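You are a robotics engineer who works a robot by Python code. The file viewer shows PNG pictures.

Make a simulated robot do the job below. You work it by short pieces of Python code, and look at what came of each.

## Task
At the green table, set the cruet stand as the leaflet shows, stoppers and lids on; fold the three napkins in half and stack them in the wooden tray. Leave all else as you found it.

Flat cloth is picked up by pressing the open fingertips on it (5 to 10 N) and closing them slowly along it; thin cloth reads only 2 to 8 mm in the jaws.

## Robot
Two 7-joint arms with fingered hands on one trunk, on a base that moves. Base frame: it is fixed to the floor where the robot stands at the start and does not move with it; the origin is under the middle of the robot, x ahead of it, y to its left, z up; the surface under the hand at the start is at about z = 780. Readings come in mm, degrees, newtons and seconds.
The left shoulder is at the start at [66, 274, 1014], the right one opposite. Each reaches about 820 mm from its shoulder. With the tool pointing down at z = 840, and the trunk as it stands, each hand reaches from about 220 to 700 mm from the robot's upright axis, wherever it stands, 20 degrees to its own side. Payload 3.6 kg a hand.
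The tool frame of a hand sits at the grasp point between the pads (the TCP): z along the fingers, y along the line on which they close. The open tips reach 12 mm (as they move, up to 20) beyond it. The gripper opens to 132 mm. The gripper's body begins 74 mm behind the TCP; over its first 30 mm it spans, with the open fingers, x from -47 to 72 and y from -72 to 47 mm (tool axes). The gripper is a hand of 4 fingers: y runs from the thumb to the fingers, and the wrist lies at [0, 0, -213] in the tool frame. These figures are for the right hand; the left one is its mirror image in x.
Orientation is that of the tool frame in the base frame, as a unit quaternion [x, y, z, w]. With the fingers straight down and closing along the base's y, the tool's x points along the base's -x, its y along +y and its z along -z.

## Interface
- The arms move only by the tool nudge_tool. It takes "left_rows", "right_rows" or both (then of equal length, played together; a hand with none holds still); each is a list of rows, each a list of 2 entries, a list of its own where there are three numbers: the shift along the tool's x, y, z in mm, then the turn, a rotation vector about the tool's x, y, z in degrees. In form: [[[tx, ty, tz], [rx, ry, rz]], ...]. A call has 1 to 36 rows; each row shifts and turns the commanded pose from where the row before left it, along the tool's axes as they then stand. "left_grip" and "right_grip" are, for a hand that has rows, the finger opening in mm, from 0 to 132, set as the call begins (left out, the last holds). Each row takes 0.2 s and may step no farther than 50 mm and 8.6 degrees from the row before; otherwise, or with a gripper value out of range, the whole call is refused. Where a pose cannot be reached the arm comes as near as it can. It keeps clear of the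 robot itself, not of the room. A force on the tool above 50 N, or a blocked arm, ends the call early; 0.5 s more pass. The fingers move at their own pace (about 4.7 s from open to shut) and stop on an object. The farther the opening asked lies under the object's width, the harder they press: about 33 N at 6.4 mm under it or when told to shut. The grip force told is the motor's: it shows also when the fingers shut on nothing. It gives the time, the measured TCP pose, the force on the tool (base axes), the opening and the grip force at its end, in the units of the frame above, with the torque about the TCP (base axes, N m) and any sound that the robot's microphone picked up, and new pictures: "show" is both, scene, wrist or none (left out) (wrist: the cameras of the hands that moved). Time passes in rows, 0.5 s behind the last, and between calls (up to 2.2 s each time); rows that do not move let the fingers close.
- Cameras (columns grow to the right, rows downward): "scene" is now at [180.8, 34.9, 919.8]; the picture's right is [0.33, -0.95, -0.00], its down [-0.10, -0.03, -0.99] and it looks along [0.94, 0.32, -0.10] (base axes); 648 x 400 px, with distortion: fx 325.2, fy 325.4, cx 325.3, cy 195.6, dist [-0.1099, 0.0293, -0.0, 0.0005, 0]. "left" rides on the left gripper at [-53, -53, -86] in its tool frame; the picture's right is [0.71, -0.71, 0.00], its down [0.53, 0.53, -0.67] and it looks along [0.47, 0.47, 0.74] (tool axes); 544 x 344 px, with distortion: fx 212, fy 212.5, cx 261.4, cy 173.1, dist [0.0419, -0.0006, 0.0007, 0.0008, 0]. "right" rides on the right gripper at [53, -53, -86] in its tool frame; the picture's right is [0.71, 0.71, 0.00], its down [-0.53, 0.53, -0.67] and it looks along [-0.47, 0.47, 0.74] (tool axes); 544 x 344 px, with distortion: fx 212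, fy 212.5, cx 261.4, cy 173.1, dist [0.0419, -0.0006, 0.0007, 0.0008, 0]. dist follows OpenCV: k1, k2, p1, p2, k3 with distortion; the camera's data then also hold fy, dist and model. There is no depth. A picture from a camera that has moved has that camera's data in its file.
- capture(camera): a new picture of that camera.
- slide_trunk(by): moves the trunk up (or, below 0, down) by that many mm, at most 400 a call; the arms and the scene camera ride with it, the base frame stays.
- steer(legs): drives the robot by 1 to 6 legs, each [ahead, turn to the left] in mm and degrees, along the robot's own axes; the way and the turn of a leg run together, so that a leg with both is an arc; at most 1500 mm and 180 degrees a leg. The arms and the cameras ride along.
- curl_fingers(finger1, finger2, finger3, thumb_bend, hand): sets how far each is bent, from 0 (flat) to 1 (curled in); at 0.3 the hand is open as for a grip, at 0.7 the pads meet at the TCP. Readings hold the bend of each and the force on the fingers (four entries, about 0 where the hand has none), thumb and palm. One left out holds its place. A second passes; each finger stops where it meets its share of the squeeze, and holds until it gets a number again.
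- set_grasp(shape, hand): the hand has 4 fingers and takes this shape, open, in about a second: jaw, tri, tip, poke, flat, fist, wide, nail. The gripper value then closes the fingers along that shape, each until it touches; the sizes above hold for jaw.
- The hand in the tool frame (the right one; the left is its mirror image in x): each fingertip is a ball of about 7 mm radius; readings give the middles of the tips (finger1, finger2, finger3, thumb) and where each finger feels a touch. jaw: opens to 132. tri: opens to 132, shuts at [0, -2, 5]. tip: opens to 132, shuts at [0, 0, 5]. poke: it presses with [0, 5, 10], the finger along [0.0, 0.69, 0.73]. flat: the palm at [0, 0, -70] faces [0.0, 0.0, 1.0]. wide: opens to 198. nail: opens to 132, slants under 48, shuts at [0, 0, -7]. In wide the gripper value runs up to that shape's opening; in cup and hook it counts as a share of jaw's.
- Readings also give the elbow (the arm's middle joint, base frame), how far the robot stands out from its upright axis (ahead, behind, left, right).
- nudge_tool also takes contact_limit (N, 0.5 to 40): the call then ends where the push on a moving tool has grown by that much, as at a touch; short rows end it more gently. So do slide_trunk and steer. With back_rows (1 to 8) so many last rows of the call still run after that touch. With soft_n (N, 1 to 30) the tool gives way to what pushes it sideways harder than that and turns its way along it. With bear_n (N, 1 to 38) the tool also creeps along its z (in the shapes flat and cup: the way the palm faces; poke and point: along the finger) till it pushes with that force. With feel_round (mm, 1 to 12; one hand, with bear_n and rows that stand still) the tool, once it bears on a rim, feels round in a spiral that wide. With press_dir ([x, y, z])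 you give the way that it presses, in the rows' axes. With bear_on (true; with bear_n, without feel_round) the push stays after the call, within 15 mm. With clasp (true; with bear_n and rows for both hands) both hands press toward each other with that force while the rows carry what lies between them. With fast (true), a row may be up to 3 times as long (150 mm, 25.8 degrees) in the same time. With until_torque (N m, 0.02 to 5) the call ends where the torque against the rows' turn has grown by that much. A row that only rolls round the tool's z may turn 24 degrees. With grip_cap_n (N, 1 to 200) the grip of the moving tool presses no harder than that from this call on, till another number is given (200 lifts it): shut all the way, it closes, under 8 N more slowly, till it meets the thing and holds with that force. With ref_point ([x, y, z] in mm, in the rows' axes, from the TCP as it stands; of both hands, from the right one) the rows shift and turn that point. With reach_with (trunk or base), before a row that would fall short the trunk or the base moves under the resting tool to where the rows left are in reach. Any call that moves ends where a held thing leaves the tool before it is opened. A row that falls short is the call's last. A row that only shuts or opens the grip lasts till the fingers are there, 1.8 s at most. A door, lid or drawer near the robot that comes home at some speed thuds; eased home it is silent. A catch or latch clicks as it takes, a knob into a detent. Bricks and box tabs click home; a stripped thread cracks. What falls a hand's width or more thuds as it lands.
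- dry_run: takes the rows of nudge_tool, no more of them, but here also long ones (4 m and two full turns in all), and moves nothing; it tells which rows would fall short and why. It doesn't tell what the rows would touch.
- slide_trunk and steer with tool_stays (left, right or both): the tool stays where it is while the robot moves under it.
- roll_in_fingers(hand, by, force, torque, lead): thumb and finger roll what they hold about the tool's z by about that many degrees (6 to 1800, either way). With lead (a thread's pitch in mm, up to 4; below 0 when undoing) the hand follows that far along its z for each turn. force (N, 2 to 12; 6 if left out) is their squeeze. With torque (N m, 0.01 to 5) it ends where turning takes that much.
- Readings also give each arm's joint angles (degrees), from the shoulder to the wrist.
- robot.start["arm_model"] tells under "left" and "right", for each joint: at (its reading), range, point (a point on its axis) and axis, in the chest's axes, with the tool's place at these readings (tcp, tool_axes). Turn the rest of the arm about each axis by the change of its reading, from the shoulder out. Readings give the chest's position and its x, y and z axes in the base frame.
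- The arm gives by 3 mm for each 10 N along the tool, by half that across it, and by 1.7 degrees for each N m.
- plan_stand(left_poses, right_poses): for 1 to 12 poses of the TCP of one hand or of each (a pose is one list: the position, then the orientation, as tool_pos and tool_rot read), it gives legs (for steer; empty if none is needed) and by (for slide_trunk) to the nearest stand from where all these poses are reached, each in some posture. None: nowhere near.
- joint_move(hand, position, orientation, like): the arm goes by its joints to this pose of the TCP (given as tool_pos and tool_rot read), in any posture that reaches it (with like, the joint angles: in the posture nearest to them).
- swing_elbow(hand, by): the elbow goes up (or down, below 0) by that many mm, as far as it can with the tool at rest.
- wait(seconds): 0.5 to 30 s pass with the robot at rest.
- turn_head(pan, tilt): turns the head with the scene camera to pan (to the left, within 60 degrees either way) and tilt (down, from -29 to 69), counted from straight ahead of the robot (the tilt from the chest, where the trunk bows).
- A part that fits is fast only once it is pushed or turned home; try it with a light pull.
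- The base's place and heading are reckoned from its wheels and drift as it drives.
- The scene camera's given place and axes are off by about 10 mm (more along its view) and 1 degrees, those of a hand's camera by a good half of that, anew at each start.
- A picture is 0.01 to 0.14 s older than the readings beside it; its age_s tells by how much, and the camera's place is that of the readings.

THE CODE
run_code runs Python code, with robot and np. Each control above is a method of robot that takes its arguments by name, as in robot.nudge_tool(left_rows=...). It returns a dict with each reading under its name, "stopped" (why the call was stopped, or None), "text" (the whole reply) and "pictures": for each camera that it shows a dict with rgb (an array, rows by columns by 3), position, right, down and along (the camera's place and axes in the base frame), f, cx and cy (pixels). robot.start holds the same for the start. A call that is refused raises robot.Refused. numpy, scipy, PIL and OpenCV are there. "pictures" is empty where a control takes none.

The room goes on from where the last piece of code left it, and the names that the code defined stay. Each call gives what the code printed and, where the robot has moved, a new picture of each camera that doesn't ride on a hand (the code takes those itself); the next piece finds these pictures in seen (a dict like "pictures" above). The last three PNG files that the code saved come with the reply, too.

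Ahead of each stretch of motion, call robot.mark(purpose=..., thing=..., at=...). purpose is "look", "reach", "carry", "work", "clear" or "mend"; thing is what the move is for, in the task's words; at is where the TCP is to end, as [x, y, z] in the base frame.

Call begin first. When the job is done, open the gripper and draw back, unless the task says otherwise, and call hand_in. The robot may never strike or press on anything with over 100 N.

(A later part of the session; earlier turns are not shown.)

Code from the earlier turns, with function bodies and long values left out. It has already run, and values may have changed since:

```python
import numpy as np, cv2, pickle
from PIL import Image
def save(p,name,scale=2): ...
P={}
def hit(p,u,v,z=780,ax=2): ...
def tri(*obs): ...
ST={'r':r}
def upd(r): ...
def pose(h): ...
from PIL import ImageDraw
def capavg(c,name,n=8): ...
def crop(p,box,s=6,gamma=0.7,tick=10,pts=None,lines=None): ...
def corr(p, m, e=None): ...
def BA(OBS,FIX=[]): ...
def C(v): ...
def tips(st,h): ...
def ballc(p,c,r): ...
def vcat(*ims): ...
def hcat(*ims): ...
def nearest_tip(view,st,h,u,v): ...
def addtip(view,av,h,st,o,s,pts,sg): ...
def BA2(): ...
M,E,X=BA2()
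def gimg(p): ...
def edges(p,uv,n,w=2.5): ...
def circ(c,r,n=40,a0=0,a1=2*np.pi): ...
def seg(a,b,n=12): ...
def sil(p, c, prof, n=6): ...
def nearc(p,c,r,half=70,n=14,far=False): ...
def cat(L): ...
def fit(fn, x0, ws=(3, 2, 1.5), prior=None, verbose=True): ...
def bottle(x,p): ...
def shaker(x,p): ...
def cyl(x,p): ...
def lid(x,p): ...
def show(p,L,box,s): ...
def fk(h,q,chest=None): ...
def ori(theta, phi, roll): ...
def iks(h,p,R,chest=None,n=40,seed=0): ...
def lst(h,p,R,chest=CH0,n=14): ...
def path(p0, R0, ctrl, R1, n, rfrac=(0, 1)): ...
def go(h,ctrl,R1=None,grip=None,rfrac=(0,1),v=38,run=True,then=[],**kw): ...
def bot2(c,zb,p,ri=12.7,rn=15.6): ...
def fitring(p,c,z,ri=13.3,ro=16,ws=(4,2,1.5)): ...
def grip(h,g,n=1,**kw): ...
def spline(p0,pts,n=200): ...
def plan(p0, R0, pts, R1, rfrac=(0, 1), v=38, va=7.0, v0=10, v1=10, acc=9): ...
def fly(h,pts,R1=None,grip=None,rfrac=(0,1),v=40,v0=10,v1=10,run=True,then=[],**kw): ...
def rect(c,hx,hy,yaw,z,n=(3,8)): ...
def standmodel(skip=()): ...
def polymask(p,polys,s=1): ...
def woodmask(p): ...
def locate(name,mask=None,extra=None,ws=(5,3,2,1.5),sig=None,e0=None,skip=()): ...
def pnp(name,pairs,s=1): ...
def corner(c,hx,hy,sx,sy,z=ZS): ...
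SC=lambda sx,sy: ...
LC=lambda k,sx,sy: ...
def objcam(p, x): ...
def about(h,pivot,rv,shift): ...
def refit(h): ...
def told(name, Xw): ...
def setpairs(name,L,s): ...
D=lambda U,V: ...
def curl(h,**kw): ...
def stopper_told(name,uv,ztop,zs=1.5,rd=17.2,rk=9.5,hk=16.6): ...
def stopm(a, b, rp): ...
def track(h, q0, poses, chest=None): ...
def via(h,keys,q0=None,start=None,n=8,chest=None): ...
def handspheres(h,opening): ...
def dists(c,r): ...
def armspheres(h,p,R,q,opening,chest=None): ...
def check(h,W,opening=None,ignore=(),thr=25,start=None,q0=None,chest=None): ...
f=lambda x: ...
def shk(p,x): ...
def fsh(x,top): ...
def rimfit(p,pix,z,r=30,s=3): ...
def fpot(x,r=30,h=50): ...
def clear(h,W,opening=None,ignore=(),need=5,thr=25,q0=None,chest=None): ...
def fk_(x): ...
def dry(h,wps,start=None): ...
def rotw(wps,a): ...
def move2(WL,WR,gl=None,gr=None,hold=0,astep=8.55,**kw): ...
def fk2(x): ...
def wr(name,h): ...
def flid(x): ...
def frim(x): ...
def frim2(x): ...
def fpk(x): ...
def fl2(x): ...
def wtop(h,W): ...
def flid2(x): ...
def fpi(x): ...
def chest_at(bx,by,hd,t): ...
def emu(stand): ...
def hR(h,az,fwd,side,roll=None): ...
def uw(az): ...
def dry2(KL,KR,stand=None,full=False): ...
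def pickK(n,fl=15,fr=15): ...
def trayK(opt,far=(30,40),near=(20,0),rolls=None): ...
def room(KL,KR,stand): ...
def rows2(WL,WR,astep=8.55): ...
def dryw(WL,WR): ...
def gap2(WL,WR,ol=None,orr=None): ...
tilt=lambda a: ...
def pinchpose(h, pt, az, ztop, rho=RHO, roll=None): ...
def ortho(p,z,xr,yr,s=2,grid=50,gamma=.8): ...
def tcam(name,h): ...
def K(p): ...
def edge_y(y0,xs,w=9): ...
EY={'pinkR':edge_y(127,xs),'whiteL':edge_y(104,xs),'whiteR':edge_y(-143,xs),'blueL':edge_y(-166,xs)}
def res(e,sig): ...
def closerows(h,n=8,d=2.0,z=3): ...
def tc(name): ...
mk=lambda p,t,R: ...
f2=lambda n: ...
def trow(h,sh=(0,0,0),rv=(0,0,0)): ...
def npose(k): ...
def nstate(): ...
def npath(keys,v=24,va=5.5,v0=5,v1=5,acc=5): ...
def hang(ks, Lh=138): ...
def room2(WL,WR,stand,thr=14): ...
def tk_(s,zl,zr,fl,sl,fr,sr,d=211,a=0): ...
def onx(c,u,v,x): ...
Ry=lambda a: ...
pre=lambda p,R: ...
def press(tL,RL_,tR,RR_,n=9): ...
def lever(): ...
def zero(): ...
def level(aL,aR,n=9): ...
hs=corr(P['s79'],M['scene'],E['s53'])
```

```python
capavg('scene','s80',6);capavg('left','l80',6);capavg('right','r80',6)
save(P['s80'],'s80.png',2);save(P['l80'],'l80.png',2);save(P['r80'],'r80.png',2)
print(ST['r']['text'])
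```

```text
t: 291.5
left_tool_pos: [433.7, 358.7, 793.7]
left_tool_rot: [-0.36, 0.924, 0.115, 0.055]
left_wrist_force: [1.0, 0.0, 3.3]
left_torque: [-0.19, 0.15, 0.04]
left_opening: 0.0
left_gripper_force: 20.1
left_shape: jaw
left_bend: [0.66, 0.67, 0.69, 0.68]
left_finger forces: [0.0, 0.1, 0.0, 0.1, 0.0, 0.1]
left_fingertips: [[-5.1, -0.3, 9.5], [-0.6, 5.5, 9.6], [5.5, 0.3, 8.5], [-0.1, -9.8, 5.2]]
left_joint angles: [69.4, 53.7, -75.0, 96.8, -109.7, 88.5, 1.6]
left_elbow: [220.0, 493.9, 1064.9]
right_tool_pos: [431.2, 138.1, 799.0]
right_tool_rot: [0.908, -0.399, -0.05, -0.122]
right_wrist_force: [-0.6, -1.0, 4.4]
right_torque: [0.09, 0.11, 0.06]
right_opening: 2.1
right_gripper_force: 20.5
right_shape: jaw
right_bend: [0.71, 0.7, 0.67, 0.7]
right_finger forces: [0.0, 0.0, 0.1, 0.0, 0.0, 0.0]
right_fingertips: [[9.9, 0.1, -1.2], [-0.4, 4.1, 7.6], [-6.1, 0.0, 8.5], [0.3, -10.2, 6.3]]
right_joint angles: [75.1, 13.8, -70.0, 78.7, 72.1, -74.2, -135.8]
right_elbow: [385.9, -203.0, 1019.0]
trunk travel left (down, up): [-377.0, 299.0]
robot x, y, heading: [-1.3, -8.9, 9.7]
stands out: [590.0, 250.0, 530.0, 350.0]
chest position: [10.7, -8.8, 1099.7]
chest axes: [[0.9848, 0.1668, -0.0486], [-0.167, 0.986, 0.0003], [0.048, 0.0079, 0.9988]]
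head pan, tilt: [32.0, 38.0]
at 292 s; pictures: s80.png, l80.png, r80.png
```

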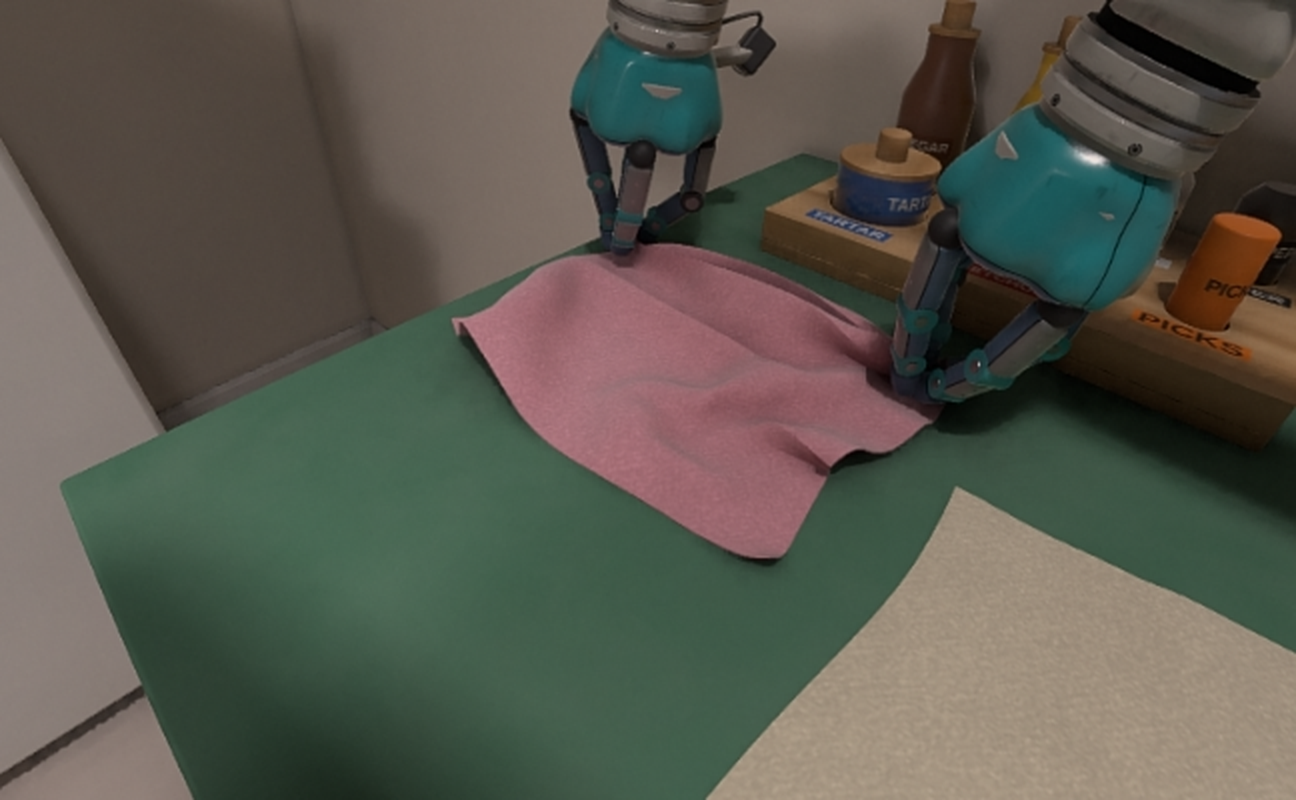

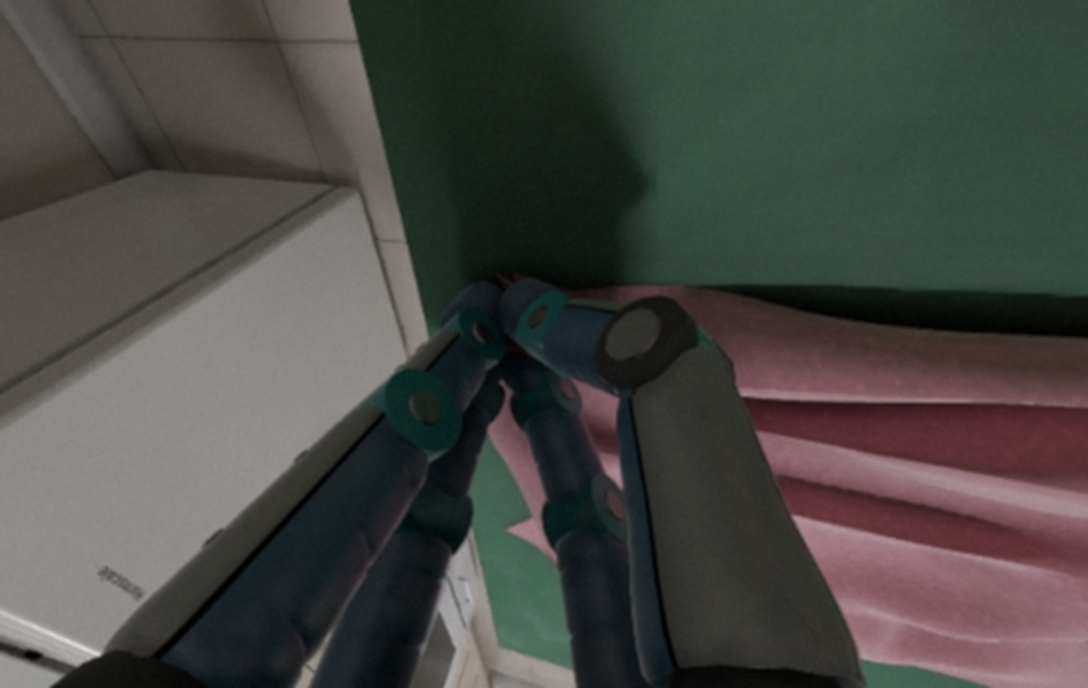

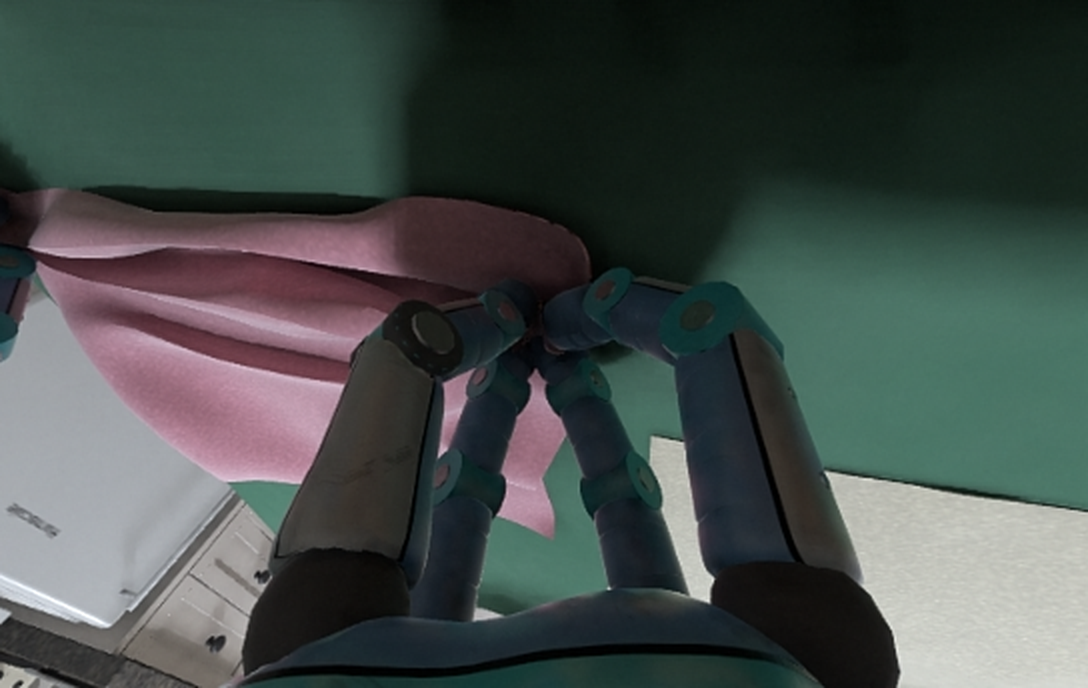

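```python
cs=corr(P['s80'],M['scene'],E['s53'])
ortho(cs,781,(200,520),(60,420),s=3).save('o.png')
print(EY)
```

```text
{'pinkR': array([132.36, 131.35, 130.24, 128.6 , 127.17, 125.5 , 124.57, 123.28, 122.36, 121.98, 121.79, 122.02, 122.63, 123.26, 123.88, 124.49, 125.02, 125.62, 125.93,
       125.88, 125.85]), 'whiteL': array([108.39, 108.46, 108.28, 108.36, 107.99, 107.95, 107.89, 107.38, 106.84, 106.14, 104.37, 103.62, 102.86, 101.9 , 101.42, 101.38, 101.72, 101.97, 102.23,
       103.61, 104.46]), 'whiteR': array([-138.16, -139.12, -140.  , -141.18, -142.65, -144.18, -145.4 , -146.71, -147.11, -148.28, -148.17, -147.82, -147.04, -146.71, -145.63, -145.1 , -144.47,
       -143.76, -143.91, -144.06, -144.02]), 'blueL': array([-161.84, -161.88, -162.09, -162.11, -162.12, -162.12, -162.04, -163.12, -163.59, -163.72, -165.7 , -165.59, -167.87, -167.64, -168.56, -169.16, -168.19,
       -168.12, -167.52, -167.48, -166.51])}
at 292 s; pictures: o.png
```

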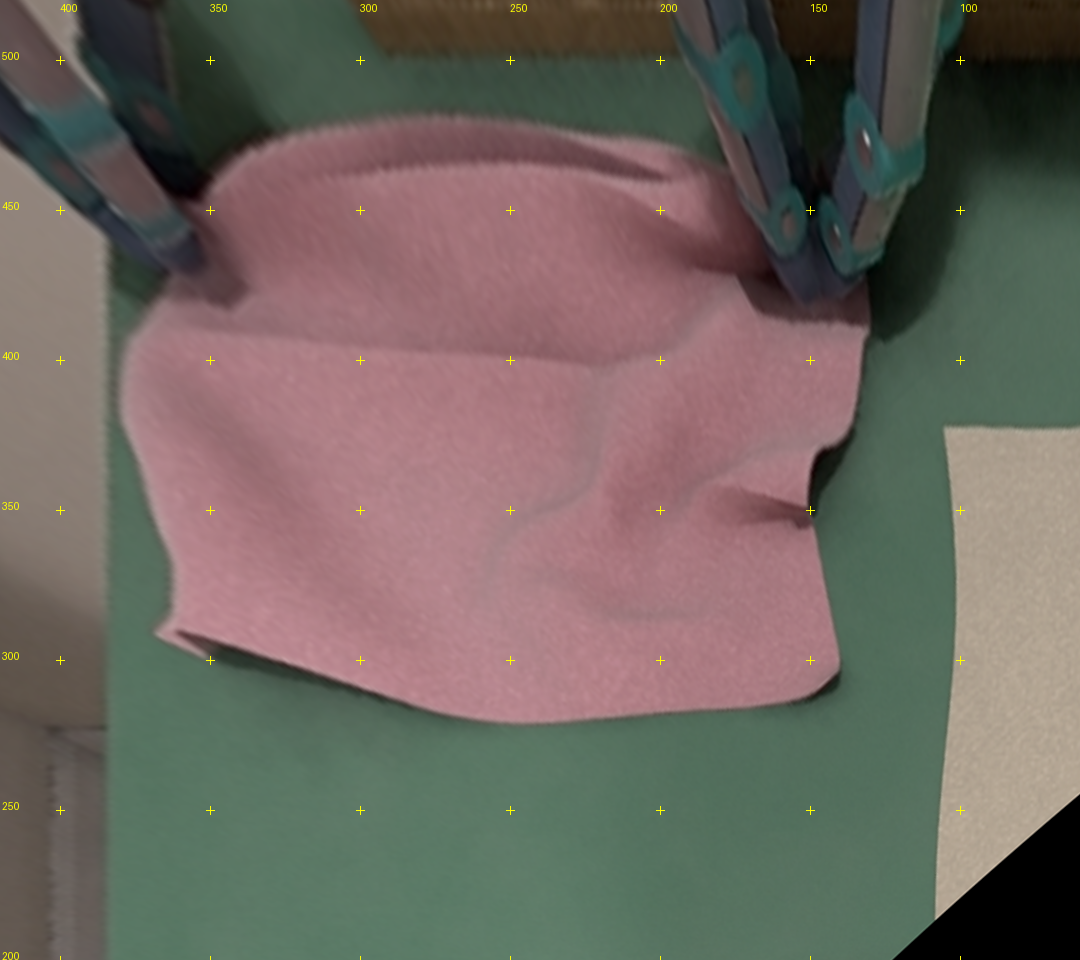

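```python
ks=[k for k in P.keys()][-48:]
for k in ks:
    st=P[k].get('state',{})
    if k[0]=='s':print(k,st.get('t'),st.get('left_tool_pos'),st.get('right_tool_pos'),st.get('left_opening'))
print(ks)
def sheet(names,ncol=3,sc=1.0,g=0.75):
    ims=[]
    for n in names:
        a=(255*(P[n]['rgb']/255.)**g).astype(np.uint8);im=Image.fromarray(a).resize((int(648*sc),int(400*sc)),Image.LANCZOS);ImageDraw.Draw(im).text((4,4),n,fill=(255,255,0));ims.append(im)
    W_,H_=ims[0].size;o=Image.new('RGB',(W_*ncol,H_*((len(ims)+ncol-1)//ncol)))
    for i,im in enumerate(ims):o.paste(im,((i%ncol)*W_,(i//ncol)*H_))
    return o
ss=[k for k in ks if k[0]=='s']
sheet(ss[:9]).save('a.png');sheet(ss[9:18]).save('b.png')
```

```text
s57 196.2 [555.8, 51.3, 859.5] [395.4, -120.6, 899.3] 26.6
s58 198.4 [558.3, 50.5, 831.8] [395.4, -120.6, 899.2] 26.8
s60 207.4 [249.5, 378.3, 829.4] [249.5, 158.9, 838.7] 56.4
s73 269.2 [355.1, 386.2, 840.8] [363.2, 160.5, 842.5] 99.1
s76 280.6 [327.2, 355.1, 865.8] [332.4, 133.8, 869.6] 0.0
s78 290.2 [433.7, 358.6, 793.6] [431.2, 138.0, 799.0] 0.0
s79 291.5 [433.7, 358.7, 793.7] [431.2, 138.1, 799.0] 0.0
s80 291.5 [433.7, 358.7, 793.7] [431.2, 138.1, 799.0] 0.0
['s57', 's58', 'l60', 'r60', 's60', 'l61', 'r61', 'l62', 'r62', 'l63', 'r63', 'l64', 'r64', 'l65', 'r65', 'l66', 'r66', 'l67', 'r67', 'l68', 'r68', 'l69', 'r69', 'l70', 'r70', 'l71', 'r71', 'l72', 'r72', 'l73', 'r73', 's73', 'l74', 'r74', 'l75', 'r75', 'l76', 'r76', 's76', 'l77', 'r77', 'l78', 'r78', 's78', 's79', 's80', 'l80', 'r80']
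Traceback (most recent call last):
  File "code167", line 14, in <module>
    sheet(ss[:9]).save('a.png');sheet(ss[9:18]).save('b.png')
                                ~~~~~^^^^^^^^^^
  File "code167", line 10, in sheet
    W_,H_=ims[0].size;o=Image.new('RGB',(W_*ncol,H_*((len(ims)+ncol-1)//ncol)))
          ~~~^^^
IndexError: list index out of range
at 292 s; pictures: a.png
```

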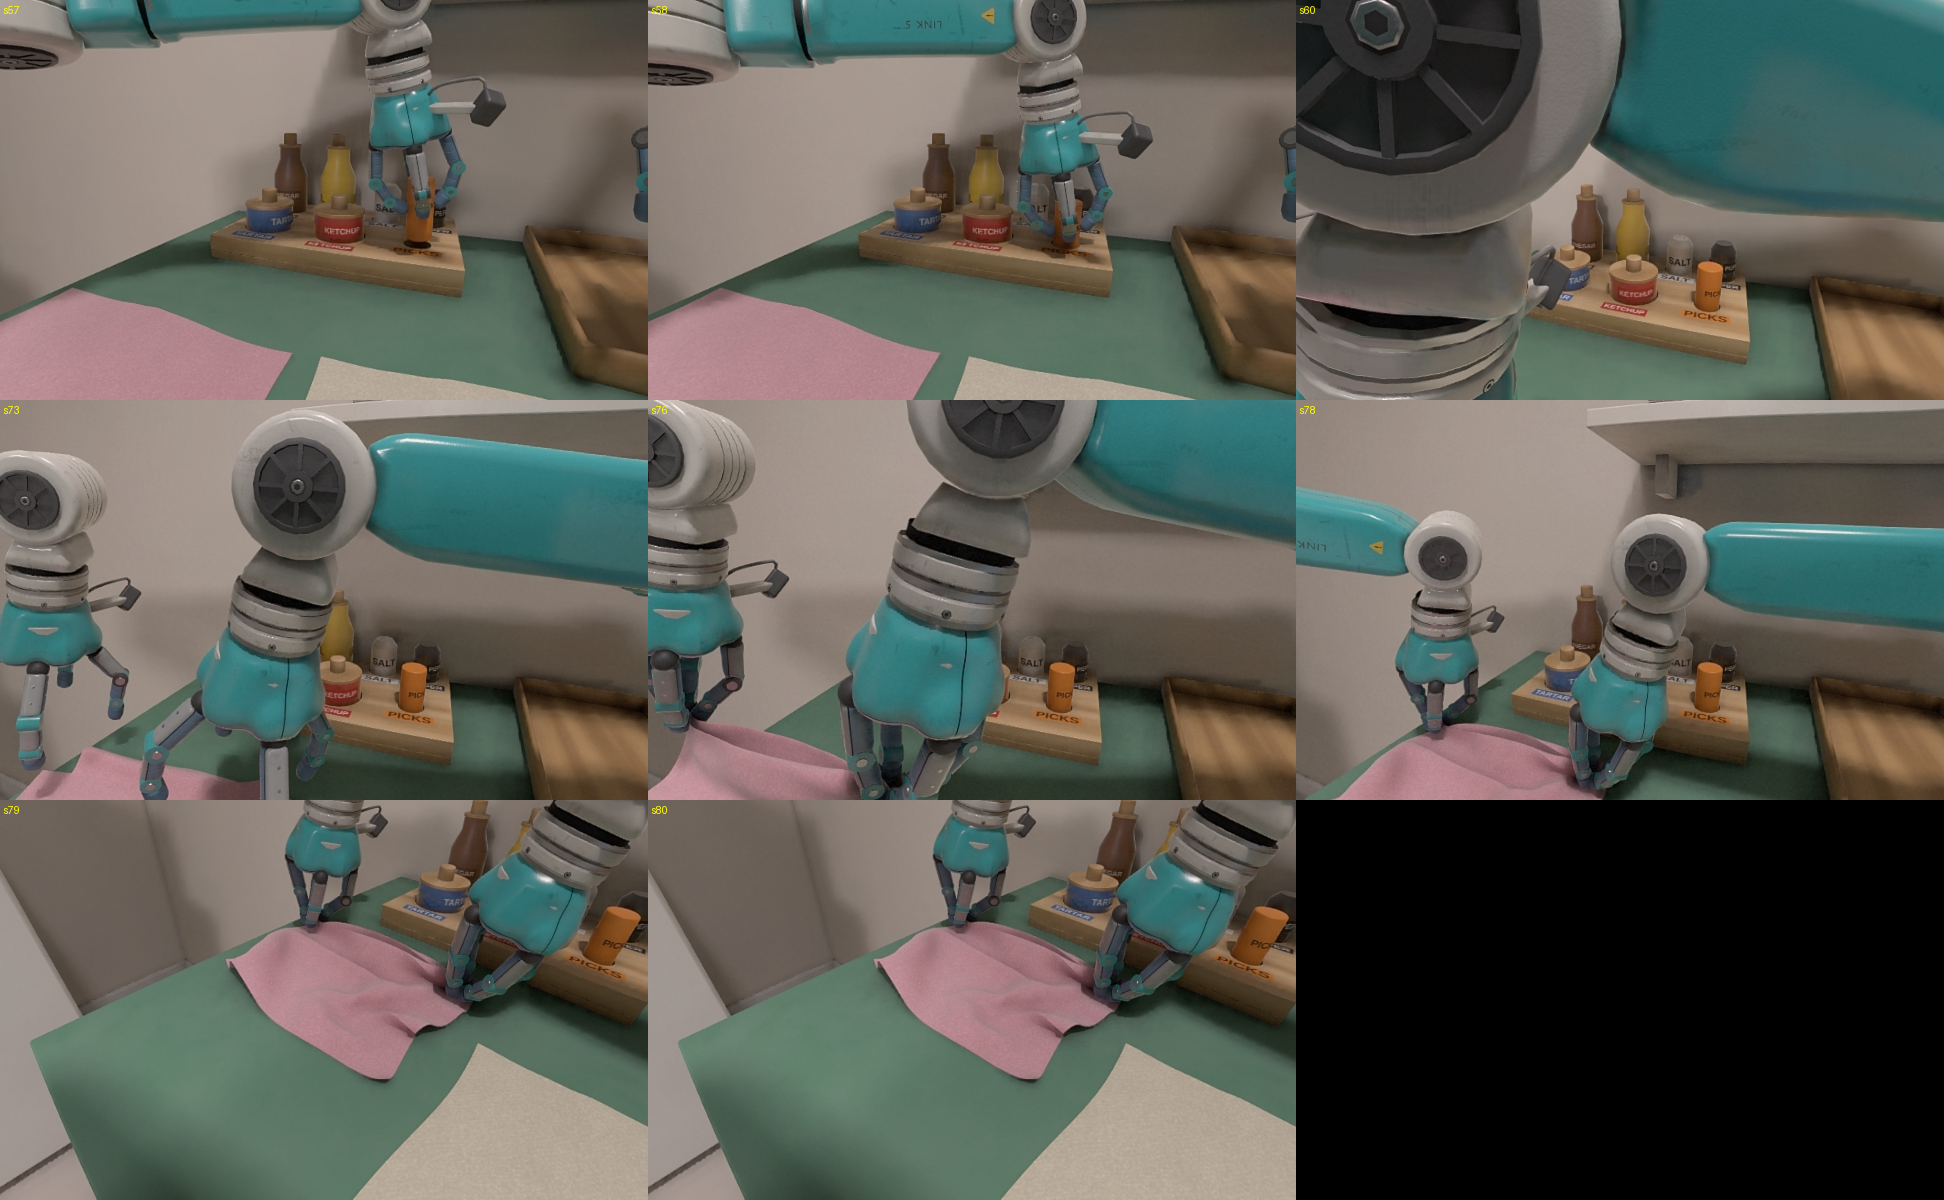

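```python
for i in range(60,79):
    st=P['l%d'%i].get('state',{});print(i,st.get('t'),st.get('left_tool_pos'),st.get('right_tool_pos'),st.get('left_opening'))
sheet(['r%d'%i for i in range(60,69)]).save('a.png');sheet(['r%d'%i for i in range(69,78)]).save('b.png');sheet(['l%d'%i for i in range(69,78)]).save('c.png')
```

```text
60 207.4 [249.5, 378.3, 829.4] [249.5, 158.9, 838.7] 56.4
61 209.9 [246.0, 377.0, 796.9] [253.7, 158.3, 799.4] 57.0
62 212.6 [245.6, 360.2, 793.4] [252.2, 142.4, 797.1] 0.0
63 215.7 [245.4, 361.7, 822.4] [253.6, 144.8, 823.3] 0.0
64 220.6 [246.5, 379.0, 797.5] [253.7, 158.5, 802.6] 61.6
65 224.7 [246.9, 387.1, 800.5] [253.7, 172.9, 803.5] 90.5
66 226.7 [246.2, 375.9, 795.7] [255.7, 162.3, 800.5] 55.0
67 229.7 [246.1, 368.5, 790.4] [253.7, 156.1, 795.9] 22.9
68 233.5 [246.9, 361.2, 793.0] [252.2, 149.8, 797.6] 0.0
69 236.5 [246.8, 362.1, 818.5] [252.9, 149.6, 821.8] 0.0
70 244.6 [246.9, 364.9, 868.4] [253.5, 147.0, 871.7] 0.0
71 256.5 [281.7, 365.1, 948.7] [287.8, 147.4, 950.6] 0.0
72 262.2 [261.8, 353.6, 800.1] [305.9, 141.2, 802.3] 0.0
73 269.2 [355.1, 386.2, 840.8] [363.2, 160.5, 842.5] 99.1
74 271.9 [345.3, 384.9, 799.7] [351.5, 164.0, 805.2] 99.1
75 277.5 [349.5, 353.1, 793.7] [353.6, 133.4, 797.6] 1.2
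76 280.6 [327.2, 355.1, 865.8] [332.4, 133.8, 869.6] 0.0
77 284.0 [259.2, 362.0, 978.2] [265.9, 140.6, 981.1] 0.0
78 290.2 [433.7, 358.6, 793.6] [431.2, 138.0, 799.0] 0.0
at 292 s; pictures: a.png, b.png, c.png
```

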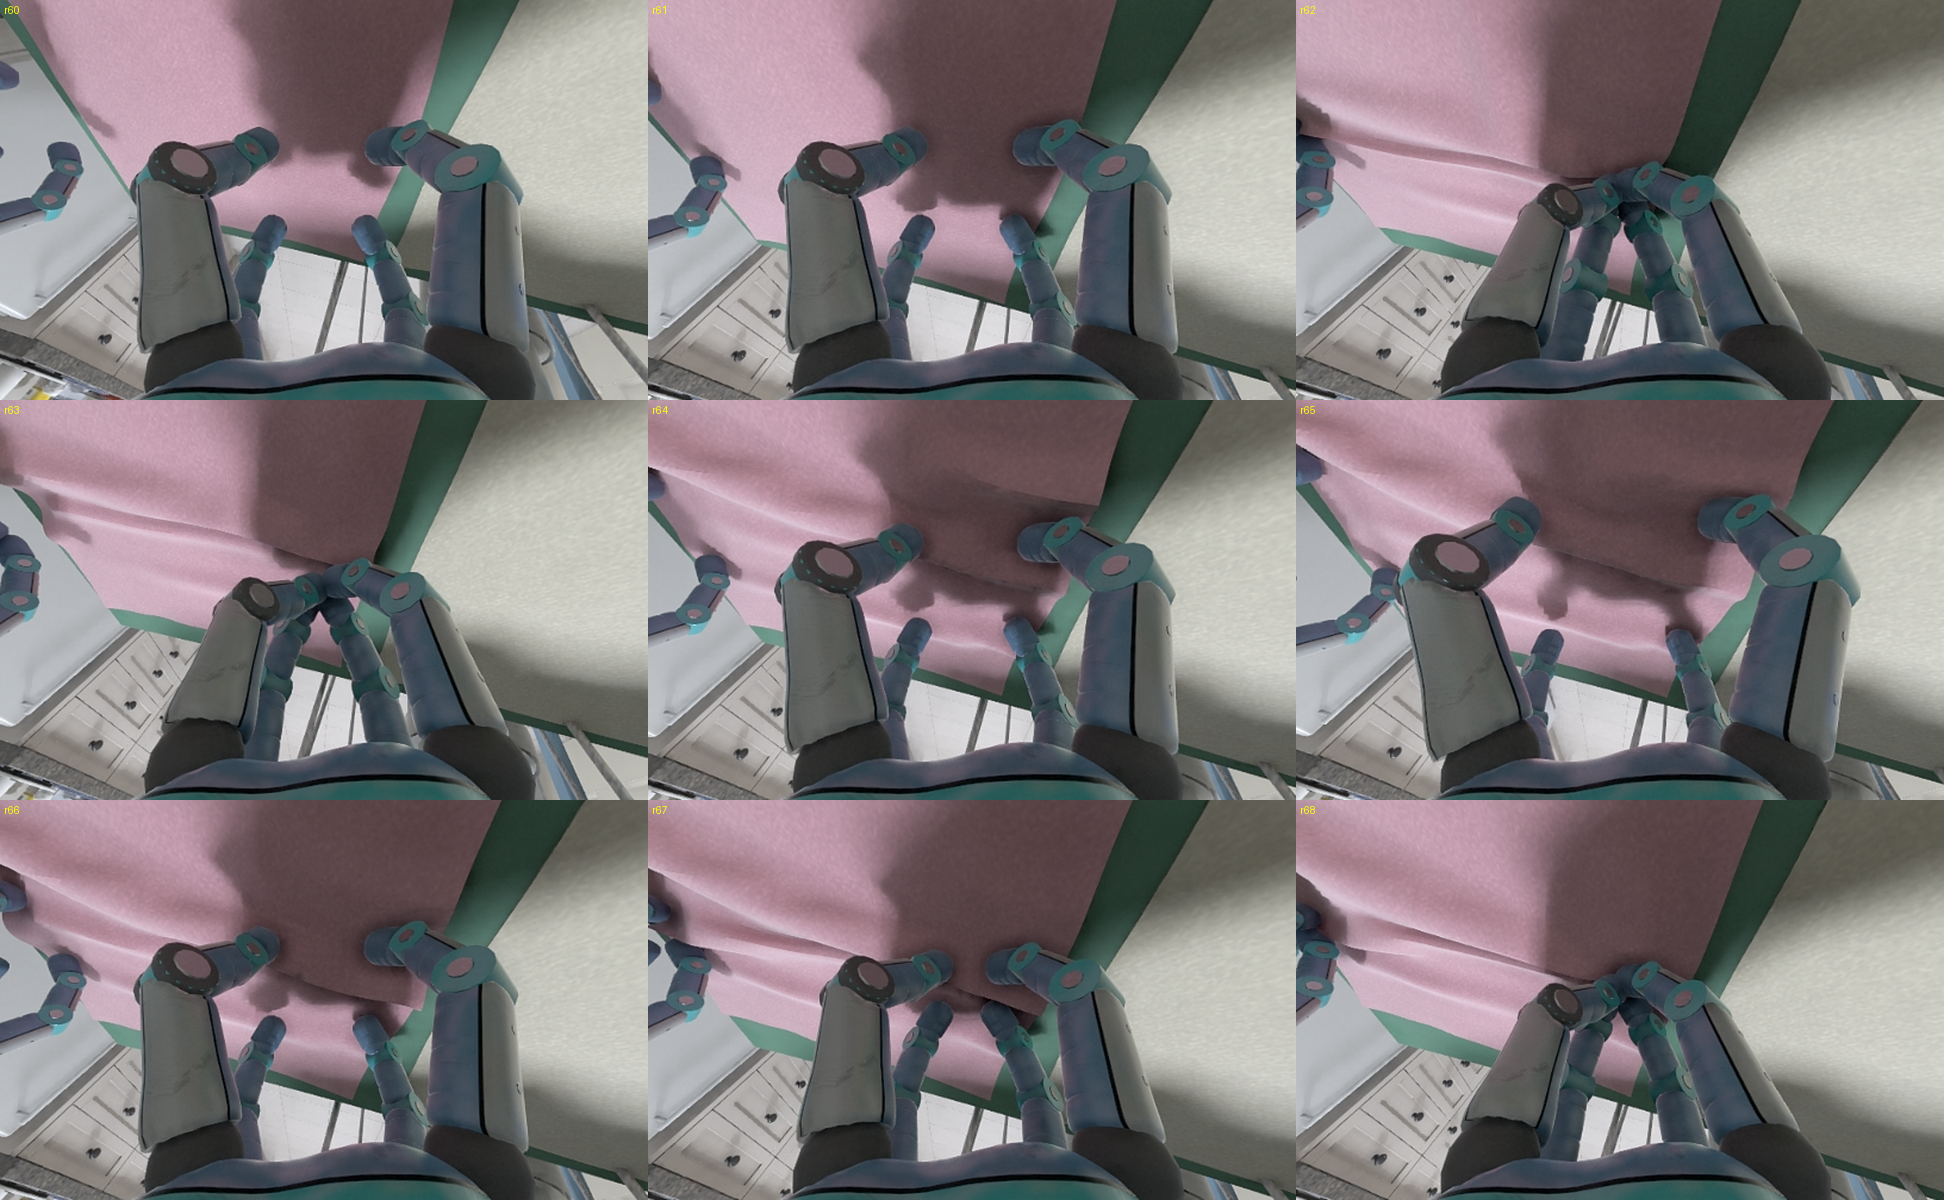

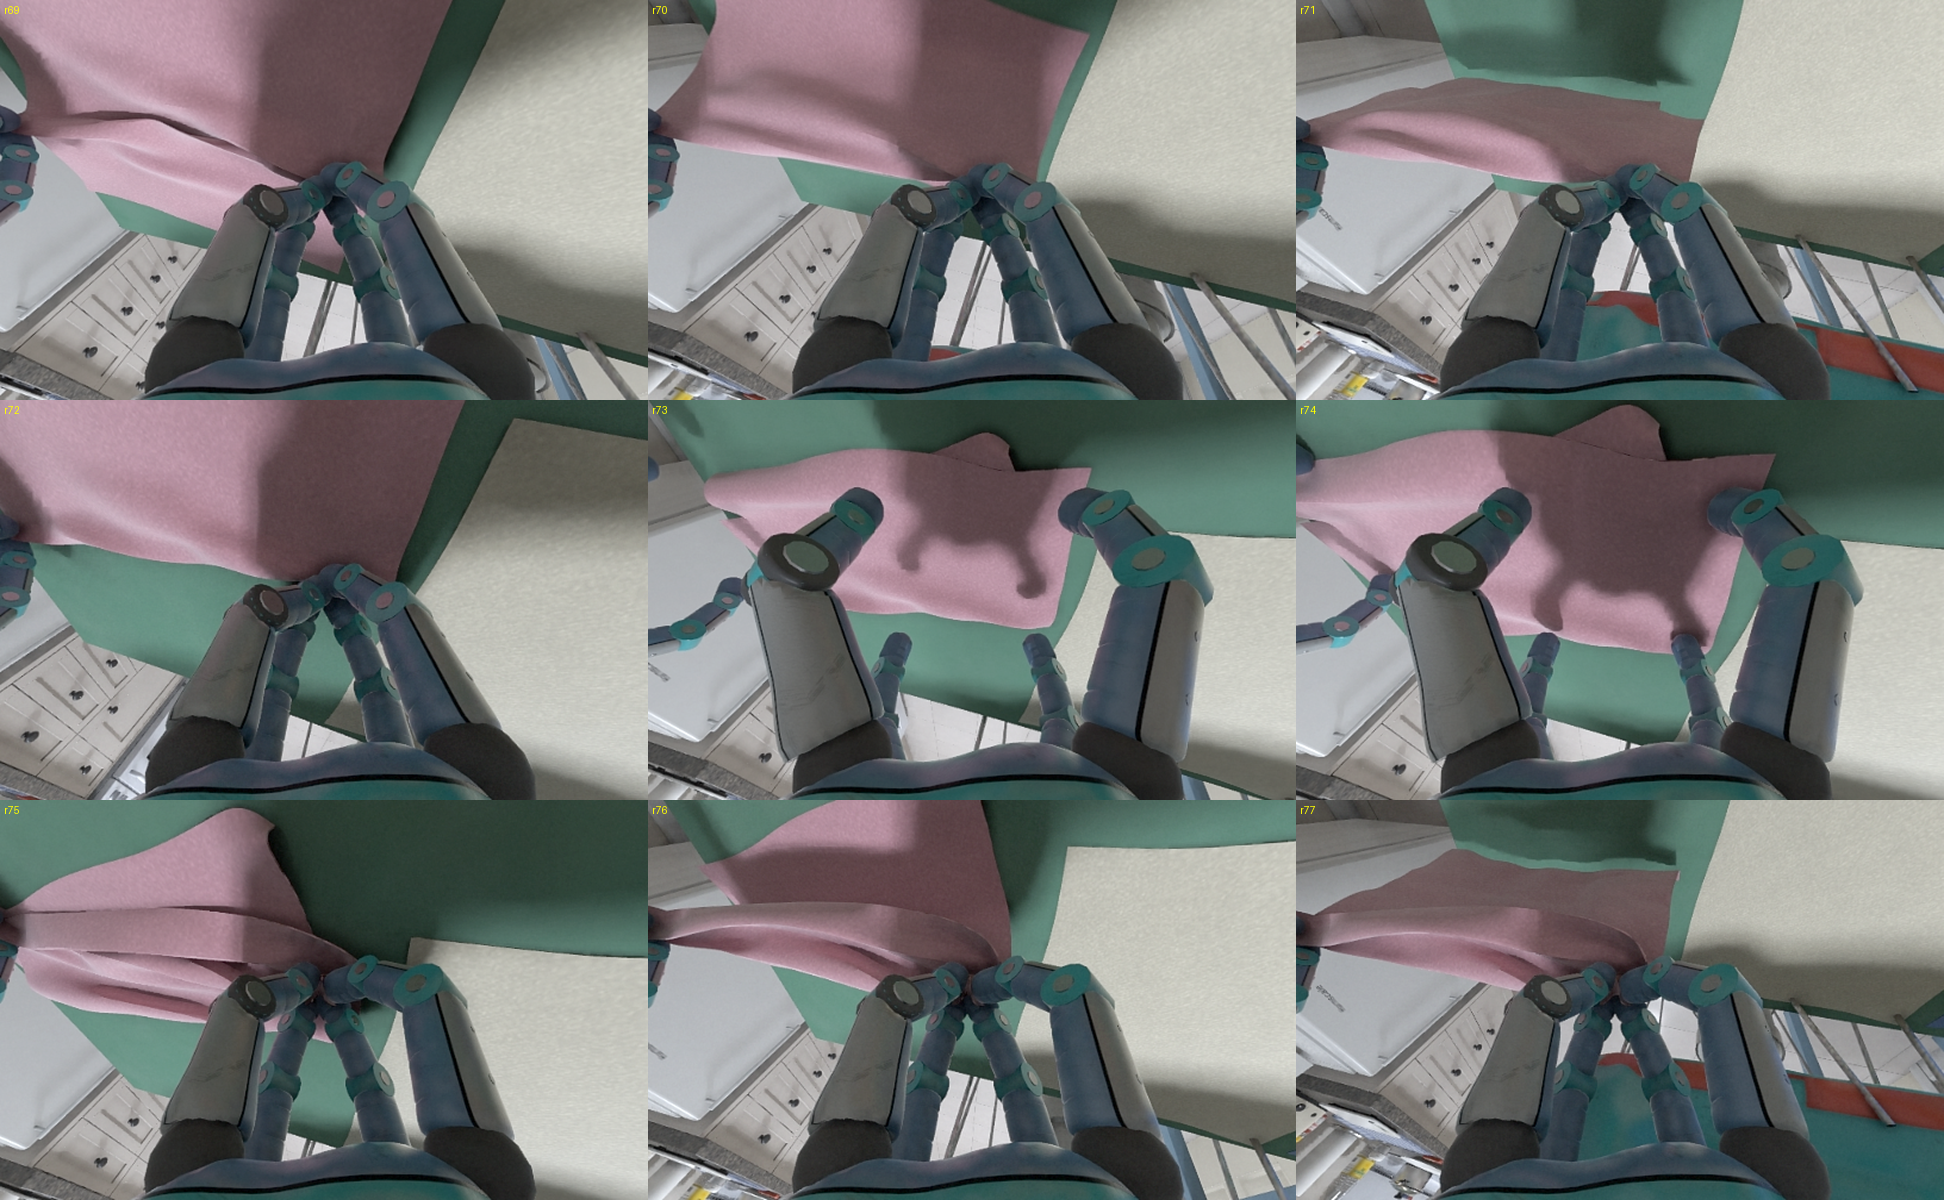

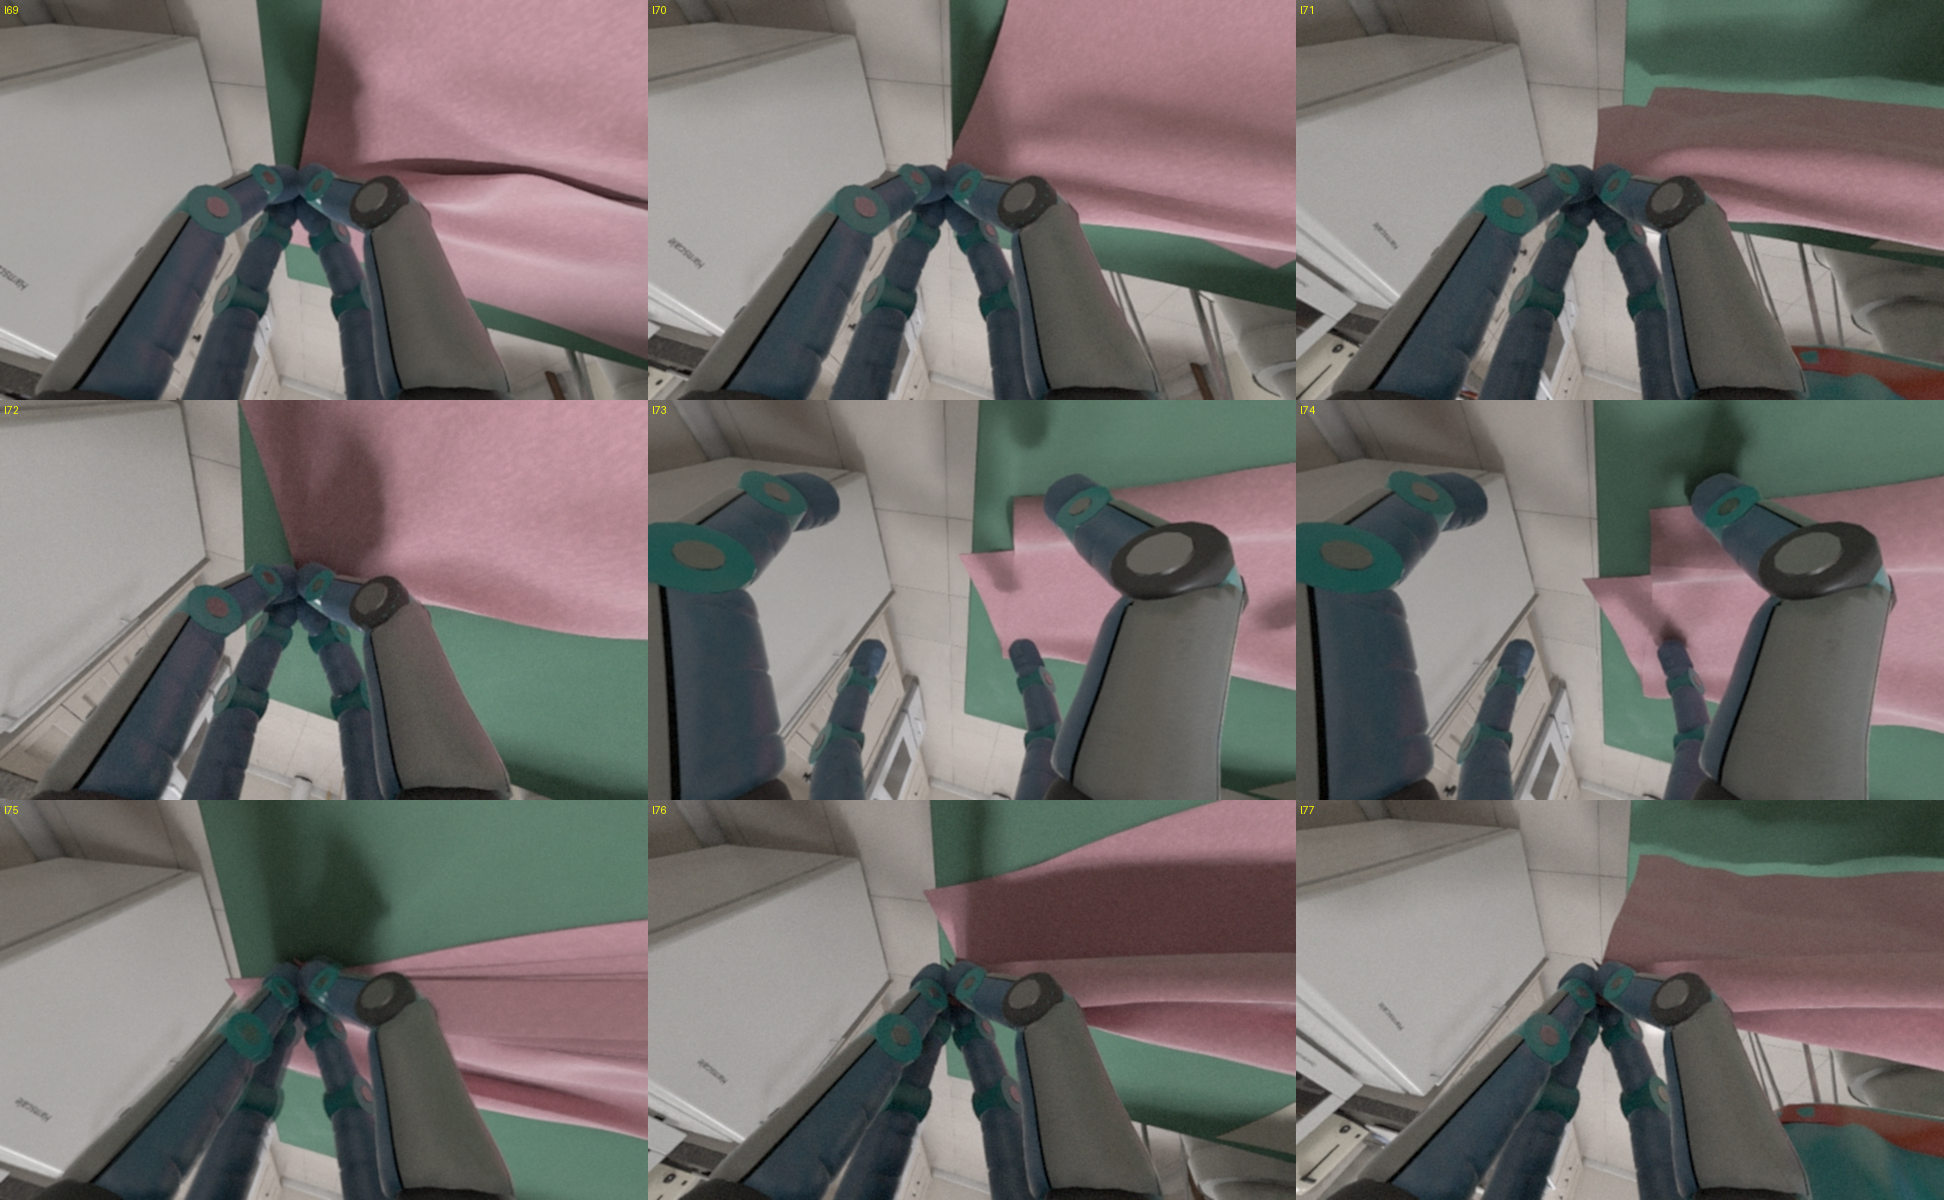

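```python
for h in('left','right'):print([j['range'] for j in robot.start['arm_model'][h]['joints']] if 'joints' in robot.start['arm_model'][h] else robot.start['arm_model'][h])
k0=nstate()
def kk(x,z,s,y=249,az=88.5,d=217):return [x,y,az,d,z,z+2,15,s,15,s]
for xs,s in((160,25),(160,15),(180,20),(200,15)):
    keys=[k0,kk(415,835,0),kk(350,925,5),kk(270,982,s*.55),kk(xs,988,s)]
    WL,WR,ks=npath(keys,v=34)
    print(xs,s);dryw(WL,WR)
```

```text
{'at': [120.61, 87.95, -81.98, 119.37, -56.85, 97.84, -31.3], 'range': [[-66.0, 170.0], [-23.0, 147.0], [-147.0, 147.0], [2.0, 144.0], [-164.0, 164.0], [-115.0, 115.0], [-172.0, 172.0]], 'point': [[18.9, 214.5, 1.4], [36.2, 273.6, 30.4], [62.7, 353.4, 71.6], [145.9, 525.3, 181.4], [209.7, 462.3, 217.5], [307.6, 297.1, 256.2], [314.0, 297.0, 201.5]], 'axis': [[0.0003, -0.9553, -0.2956], [-0.51, -0.2544, 0.8217], [-0.2832, -0.8524, -0.4396], [0.6183, 0.1881, -0.7631], [-0.5, 0.8433, -0.1973], [0.8458, 0.5244, 0.098], [-0.1161, 0.0017, 0.9932]], 'slides': [False, False, False, False, False, False, False], 'tcp': [332.3, 296.8, 44.7], 'tool_axes': [[-0.9932, -0.0058, -0.1161], [-0.0055, 1.0, -0.0024], [0.1161, -0.0017, -0.9932]]}
{'at': [109.4, 38.45, -63.04, 109.0, 110.79, -98.2, 7.37], 'range': [[-66.0, 170.0], [-23.0, 147.0], [-147.0, 147.0], [2.0, 144.0], [-164.0, 164.0], [-115.0, 115.0], [-172.0, 172.0]], 'point': [[18.9, -214.6, 1.4], [37.9, -274.7, 27.0], [120.1, -298.6, 64.8], [316.5, -326.6, 160.7], [329.2, -234.0, 185.4], [301.7, -41.5, 208.9], [308.8, -41.8, 154.3]], 'axis': [[-0.0003, -0.9554, 0.2955], [0.3329, -0.2787, -0.9008], [0.8787, -0.255, 0.4036], [-0.4519, -0.1714, 0.8755], [-0.1404, 0.9828, 0.1199], [0.984, 0.1251, 0.127], [0.1287, -0.0057, -0.9917]], 'slides': [False, False, False, False, False, False, False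], 'tcp': [329.1, -42.7, -2.2], 'tool_axes': [[-0.9917, 0.0031, -0.1287], [0.0039, 1.0, -0.0053], [0.1287, -0.0057, -0.9917]]}
160 25
17 rows: every row is in reach
160 15
17 rows: left hand would fall short: row 16, 17 (row 16: joint 4, 6 at its end (1 is at the shoulder); short by 10.0 mm and 0.0 degrees; another posture of the arm reaches the last pose; with reach_with the robot looks for a place from which the rows are in reach)
180 20
17 rows: every row is in reach
200 15
16 rows: every row is in reach
at 292 s; pictures: scene
```

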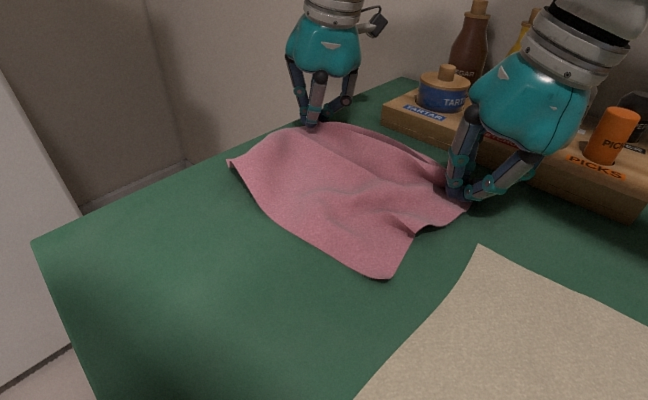

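```python
keys=[k0,kk(420,830,0),kk(365,920,4),kk(285,972,11),kk(185,977,21)]
WL,WR,ks=npath(keys,v=32)
clear('left',WL,8,ignore=('table',));clear('right',WR,8,ignore=('table',));gap2(WL,WR,8,8)
assert dryw(WL,WR)
robot.mark(purpose='mend',thing='pink napkin',at=[round(float(v)) for v in WL[-1][0]])
r=move2(WL,WR,hold=2)
capavg('scene','s81',4);capavg('left','l81',4);capavg('right','r81',4)
save(P['l81'],'l.png',2);save(P['r81'],'r.png',2);print(nstate())
```

```text
17 rows; ikerr 0.0 q [ 81.  81. -63. 139. -64. 110.  20.] {}
17 rows; ikerr 0.0 q [ 86.   9. -55. 109.  95. -86. -96.] {}
gap between arms (126, 'wrist', 'body', 2)
17 rows: every row is in reach
t 295.4 stopped None
left [188.6, 356.0, 979.4] [-0.339, 0.913, 0.193, -0.118] F [0.3, 0.6, 0.7] T [-0.12, -0.01, 0.06] open 0.0 g 9.0 ff [0.1, 0.1, 0.1, 0.0, 0.1, 0.0] q [90.6, 82.0, -74.4, 139.4, -63.3, 105.8, 18.3] elb [122.0, 549.9, 1201.1]
right [189.2, 137.2, 981.5] [0.886, -0.408, -0.216, -0.052] F [0.2, -0.4, 0.1] T [0.06, -0.01, 0.01] open 1.9 g 19.8 ff [0.0, 0.0, 0.1, 0.1, 0.1, 0.0] q [84.8, 8.4, -54.8, 109.4, 94.0, -86.9, -95.8] elb [385.0, -160.1, 1072.1]
["left joints allow a turn about the tool's z of: [190.0, -160.0]", "right joints allow a turn about the tool's z of: [270.0, -70.0]"]
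[185.9  249.24  88.1  215.45 976.62 975.89  15.12  21.59  14.88  21.15]
at 297 s; pictures: scene, l.png, r.png
```

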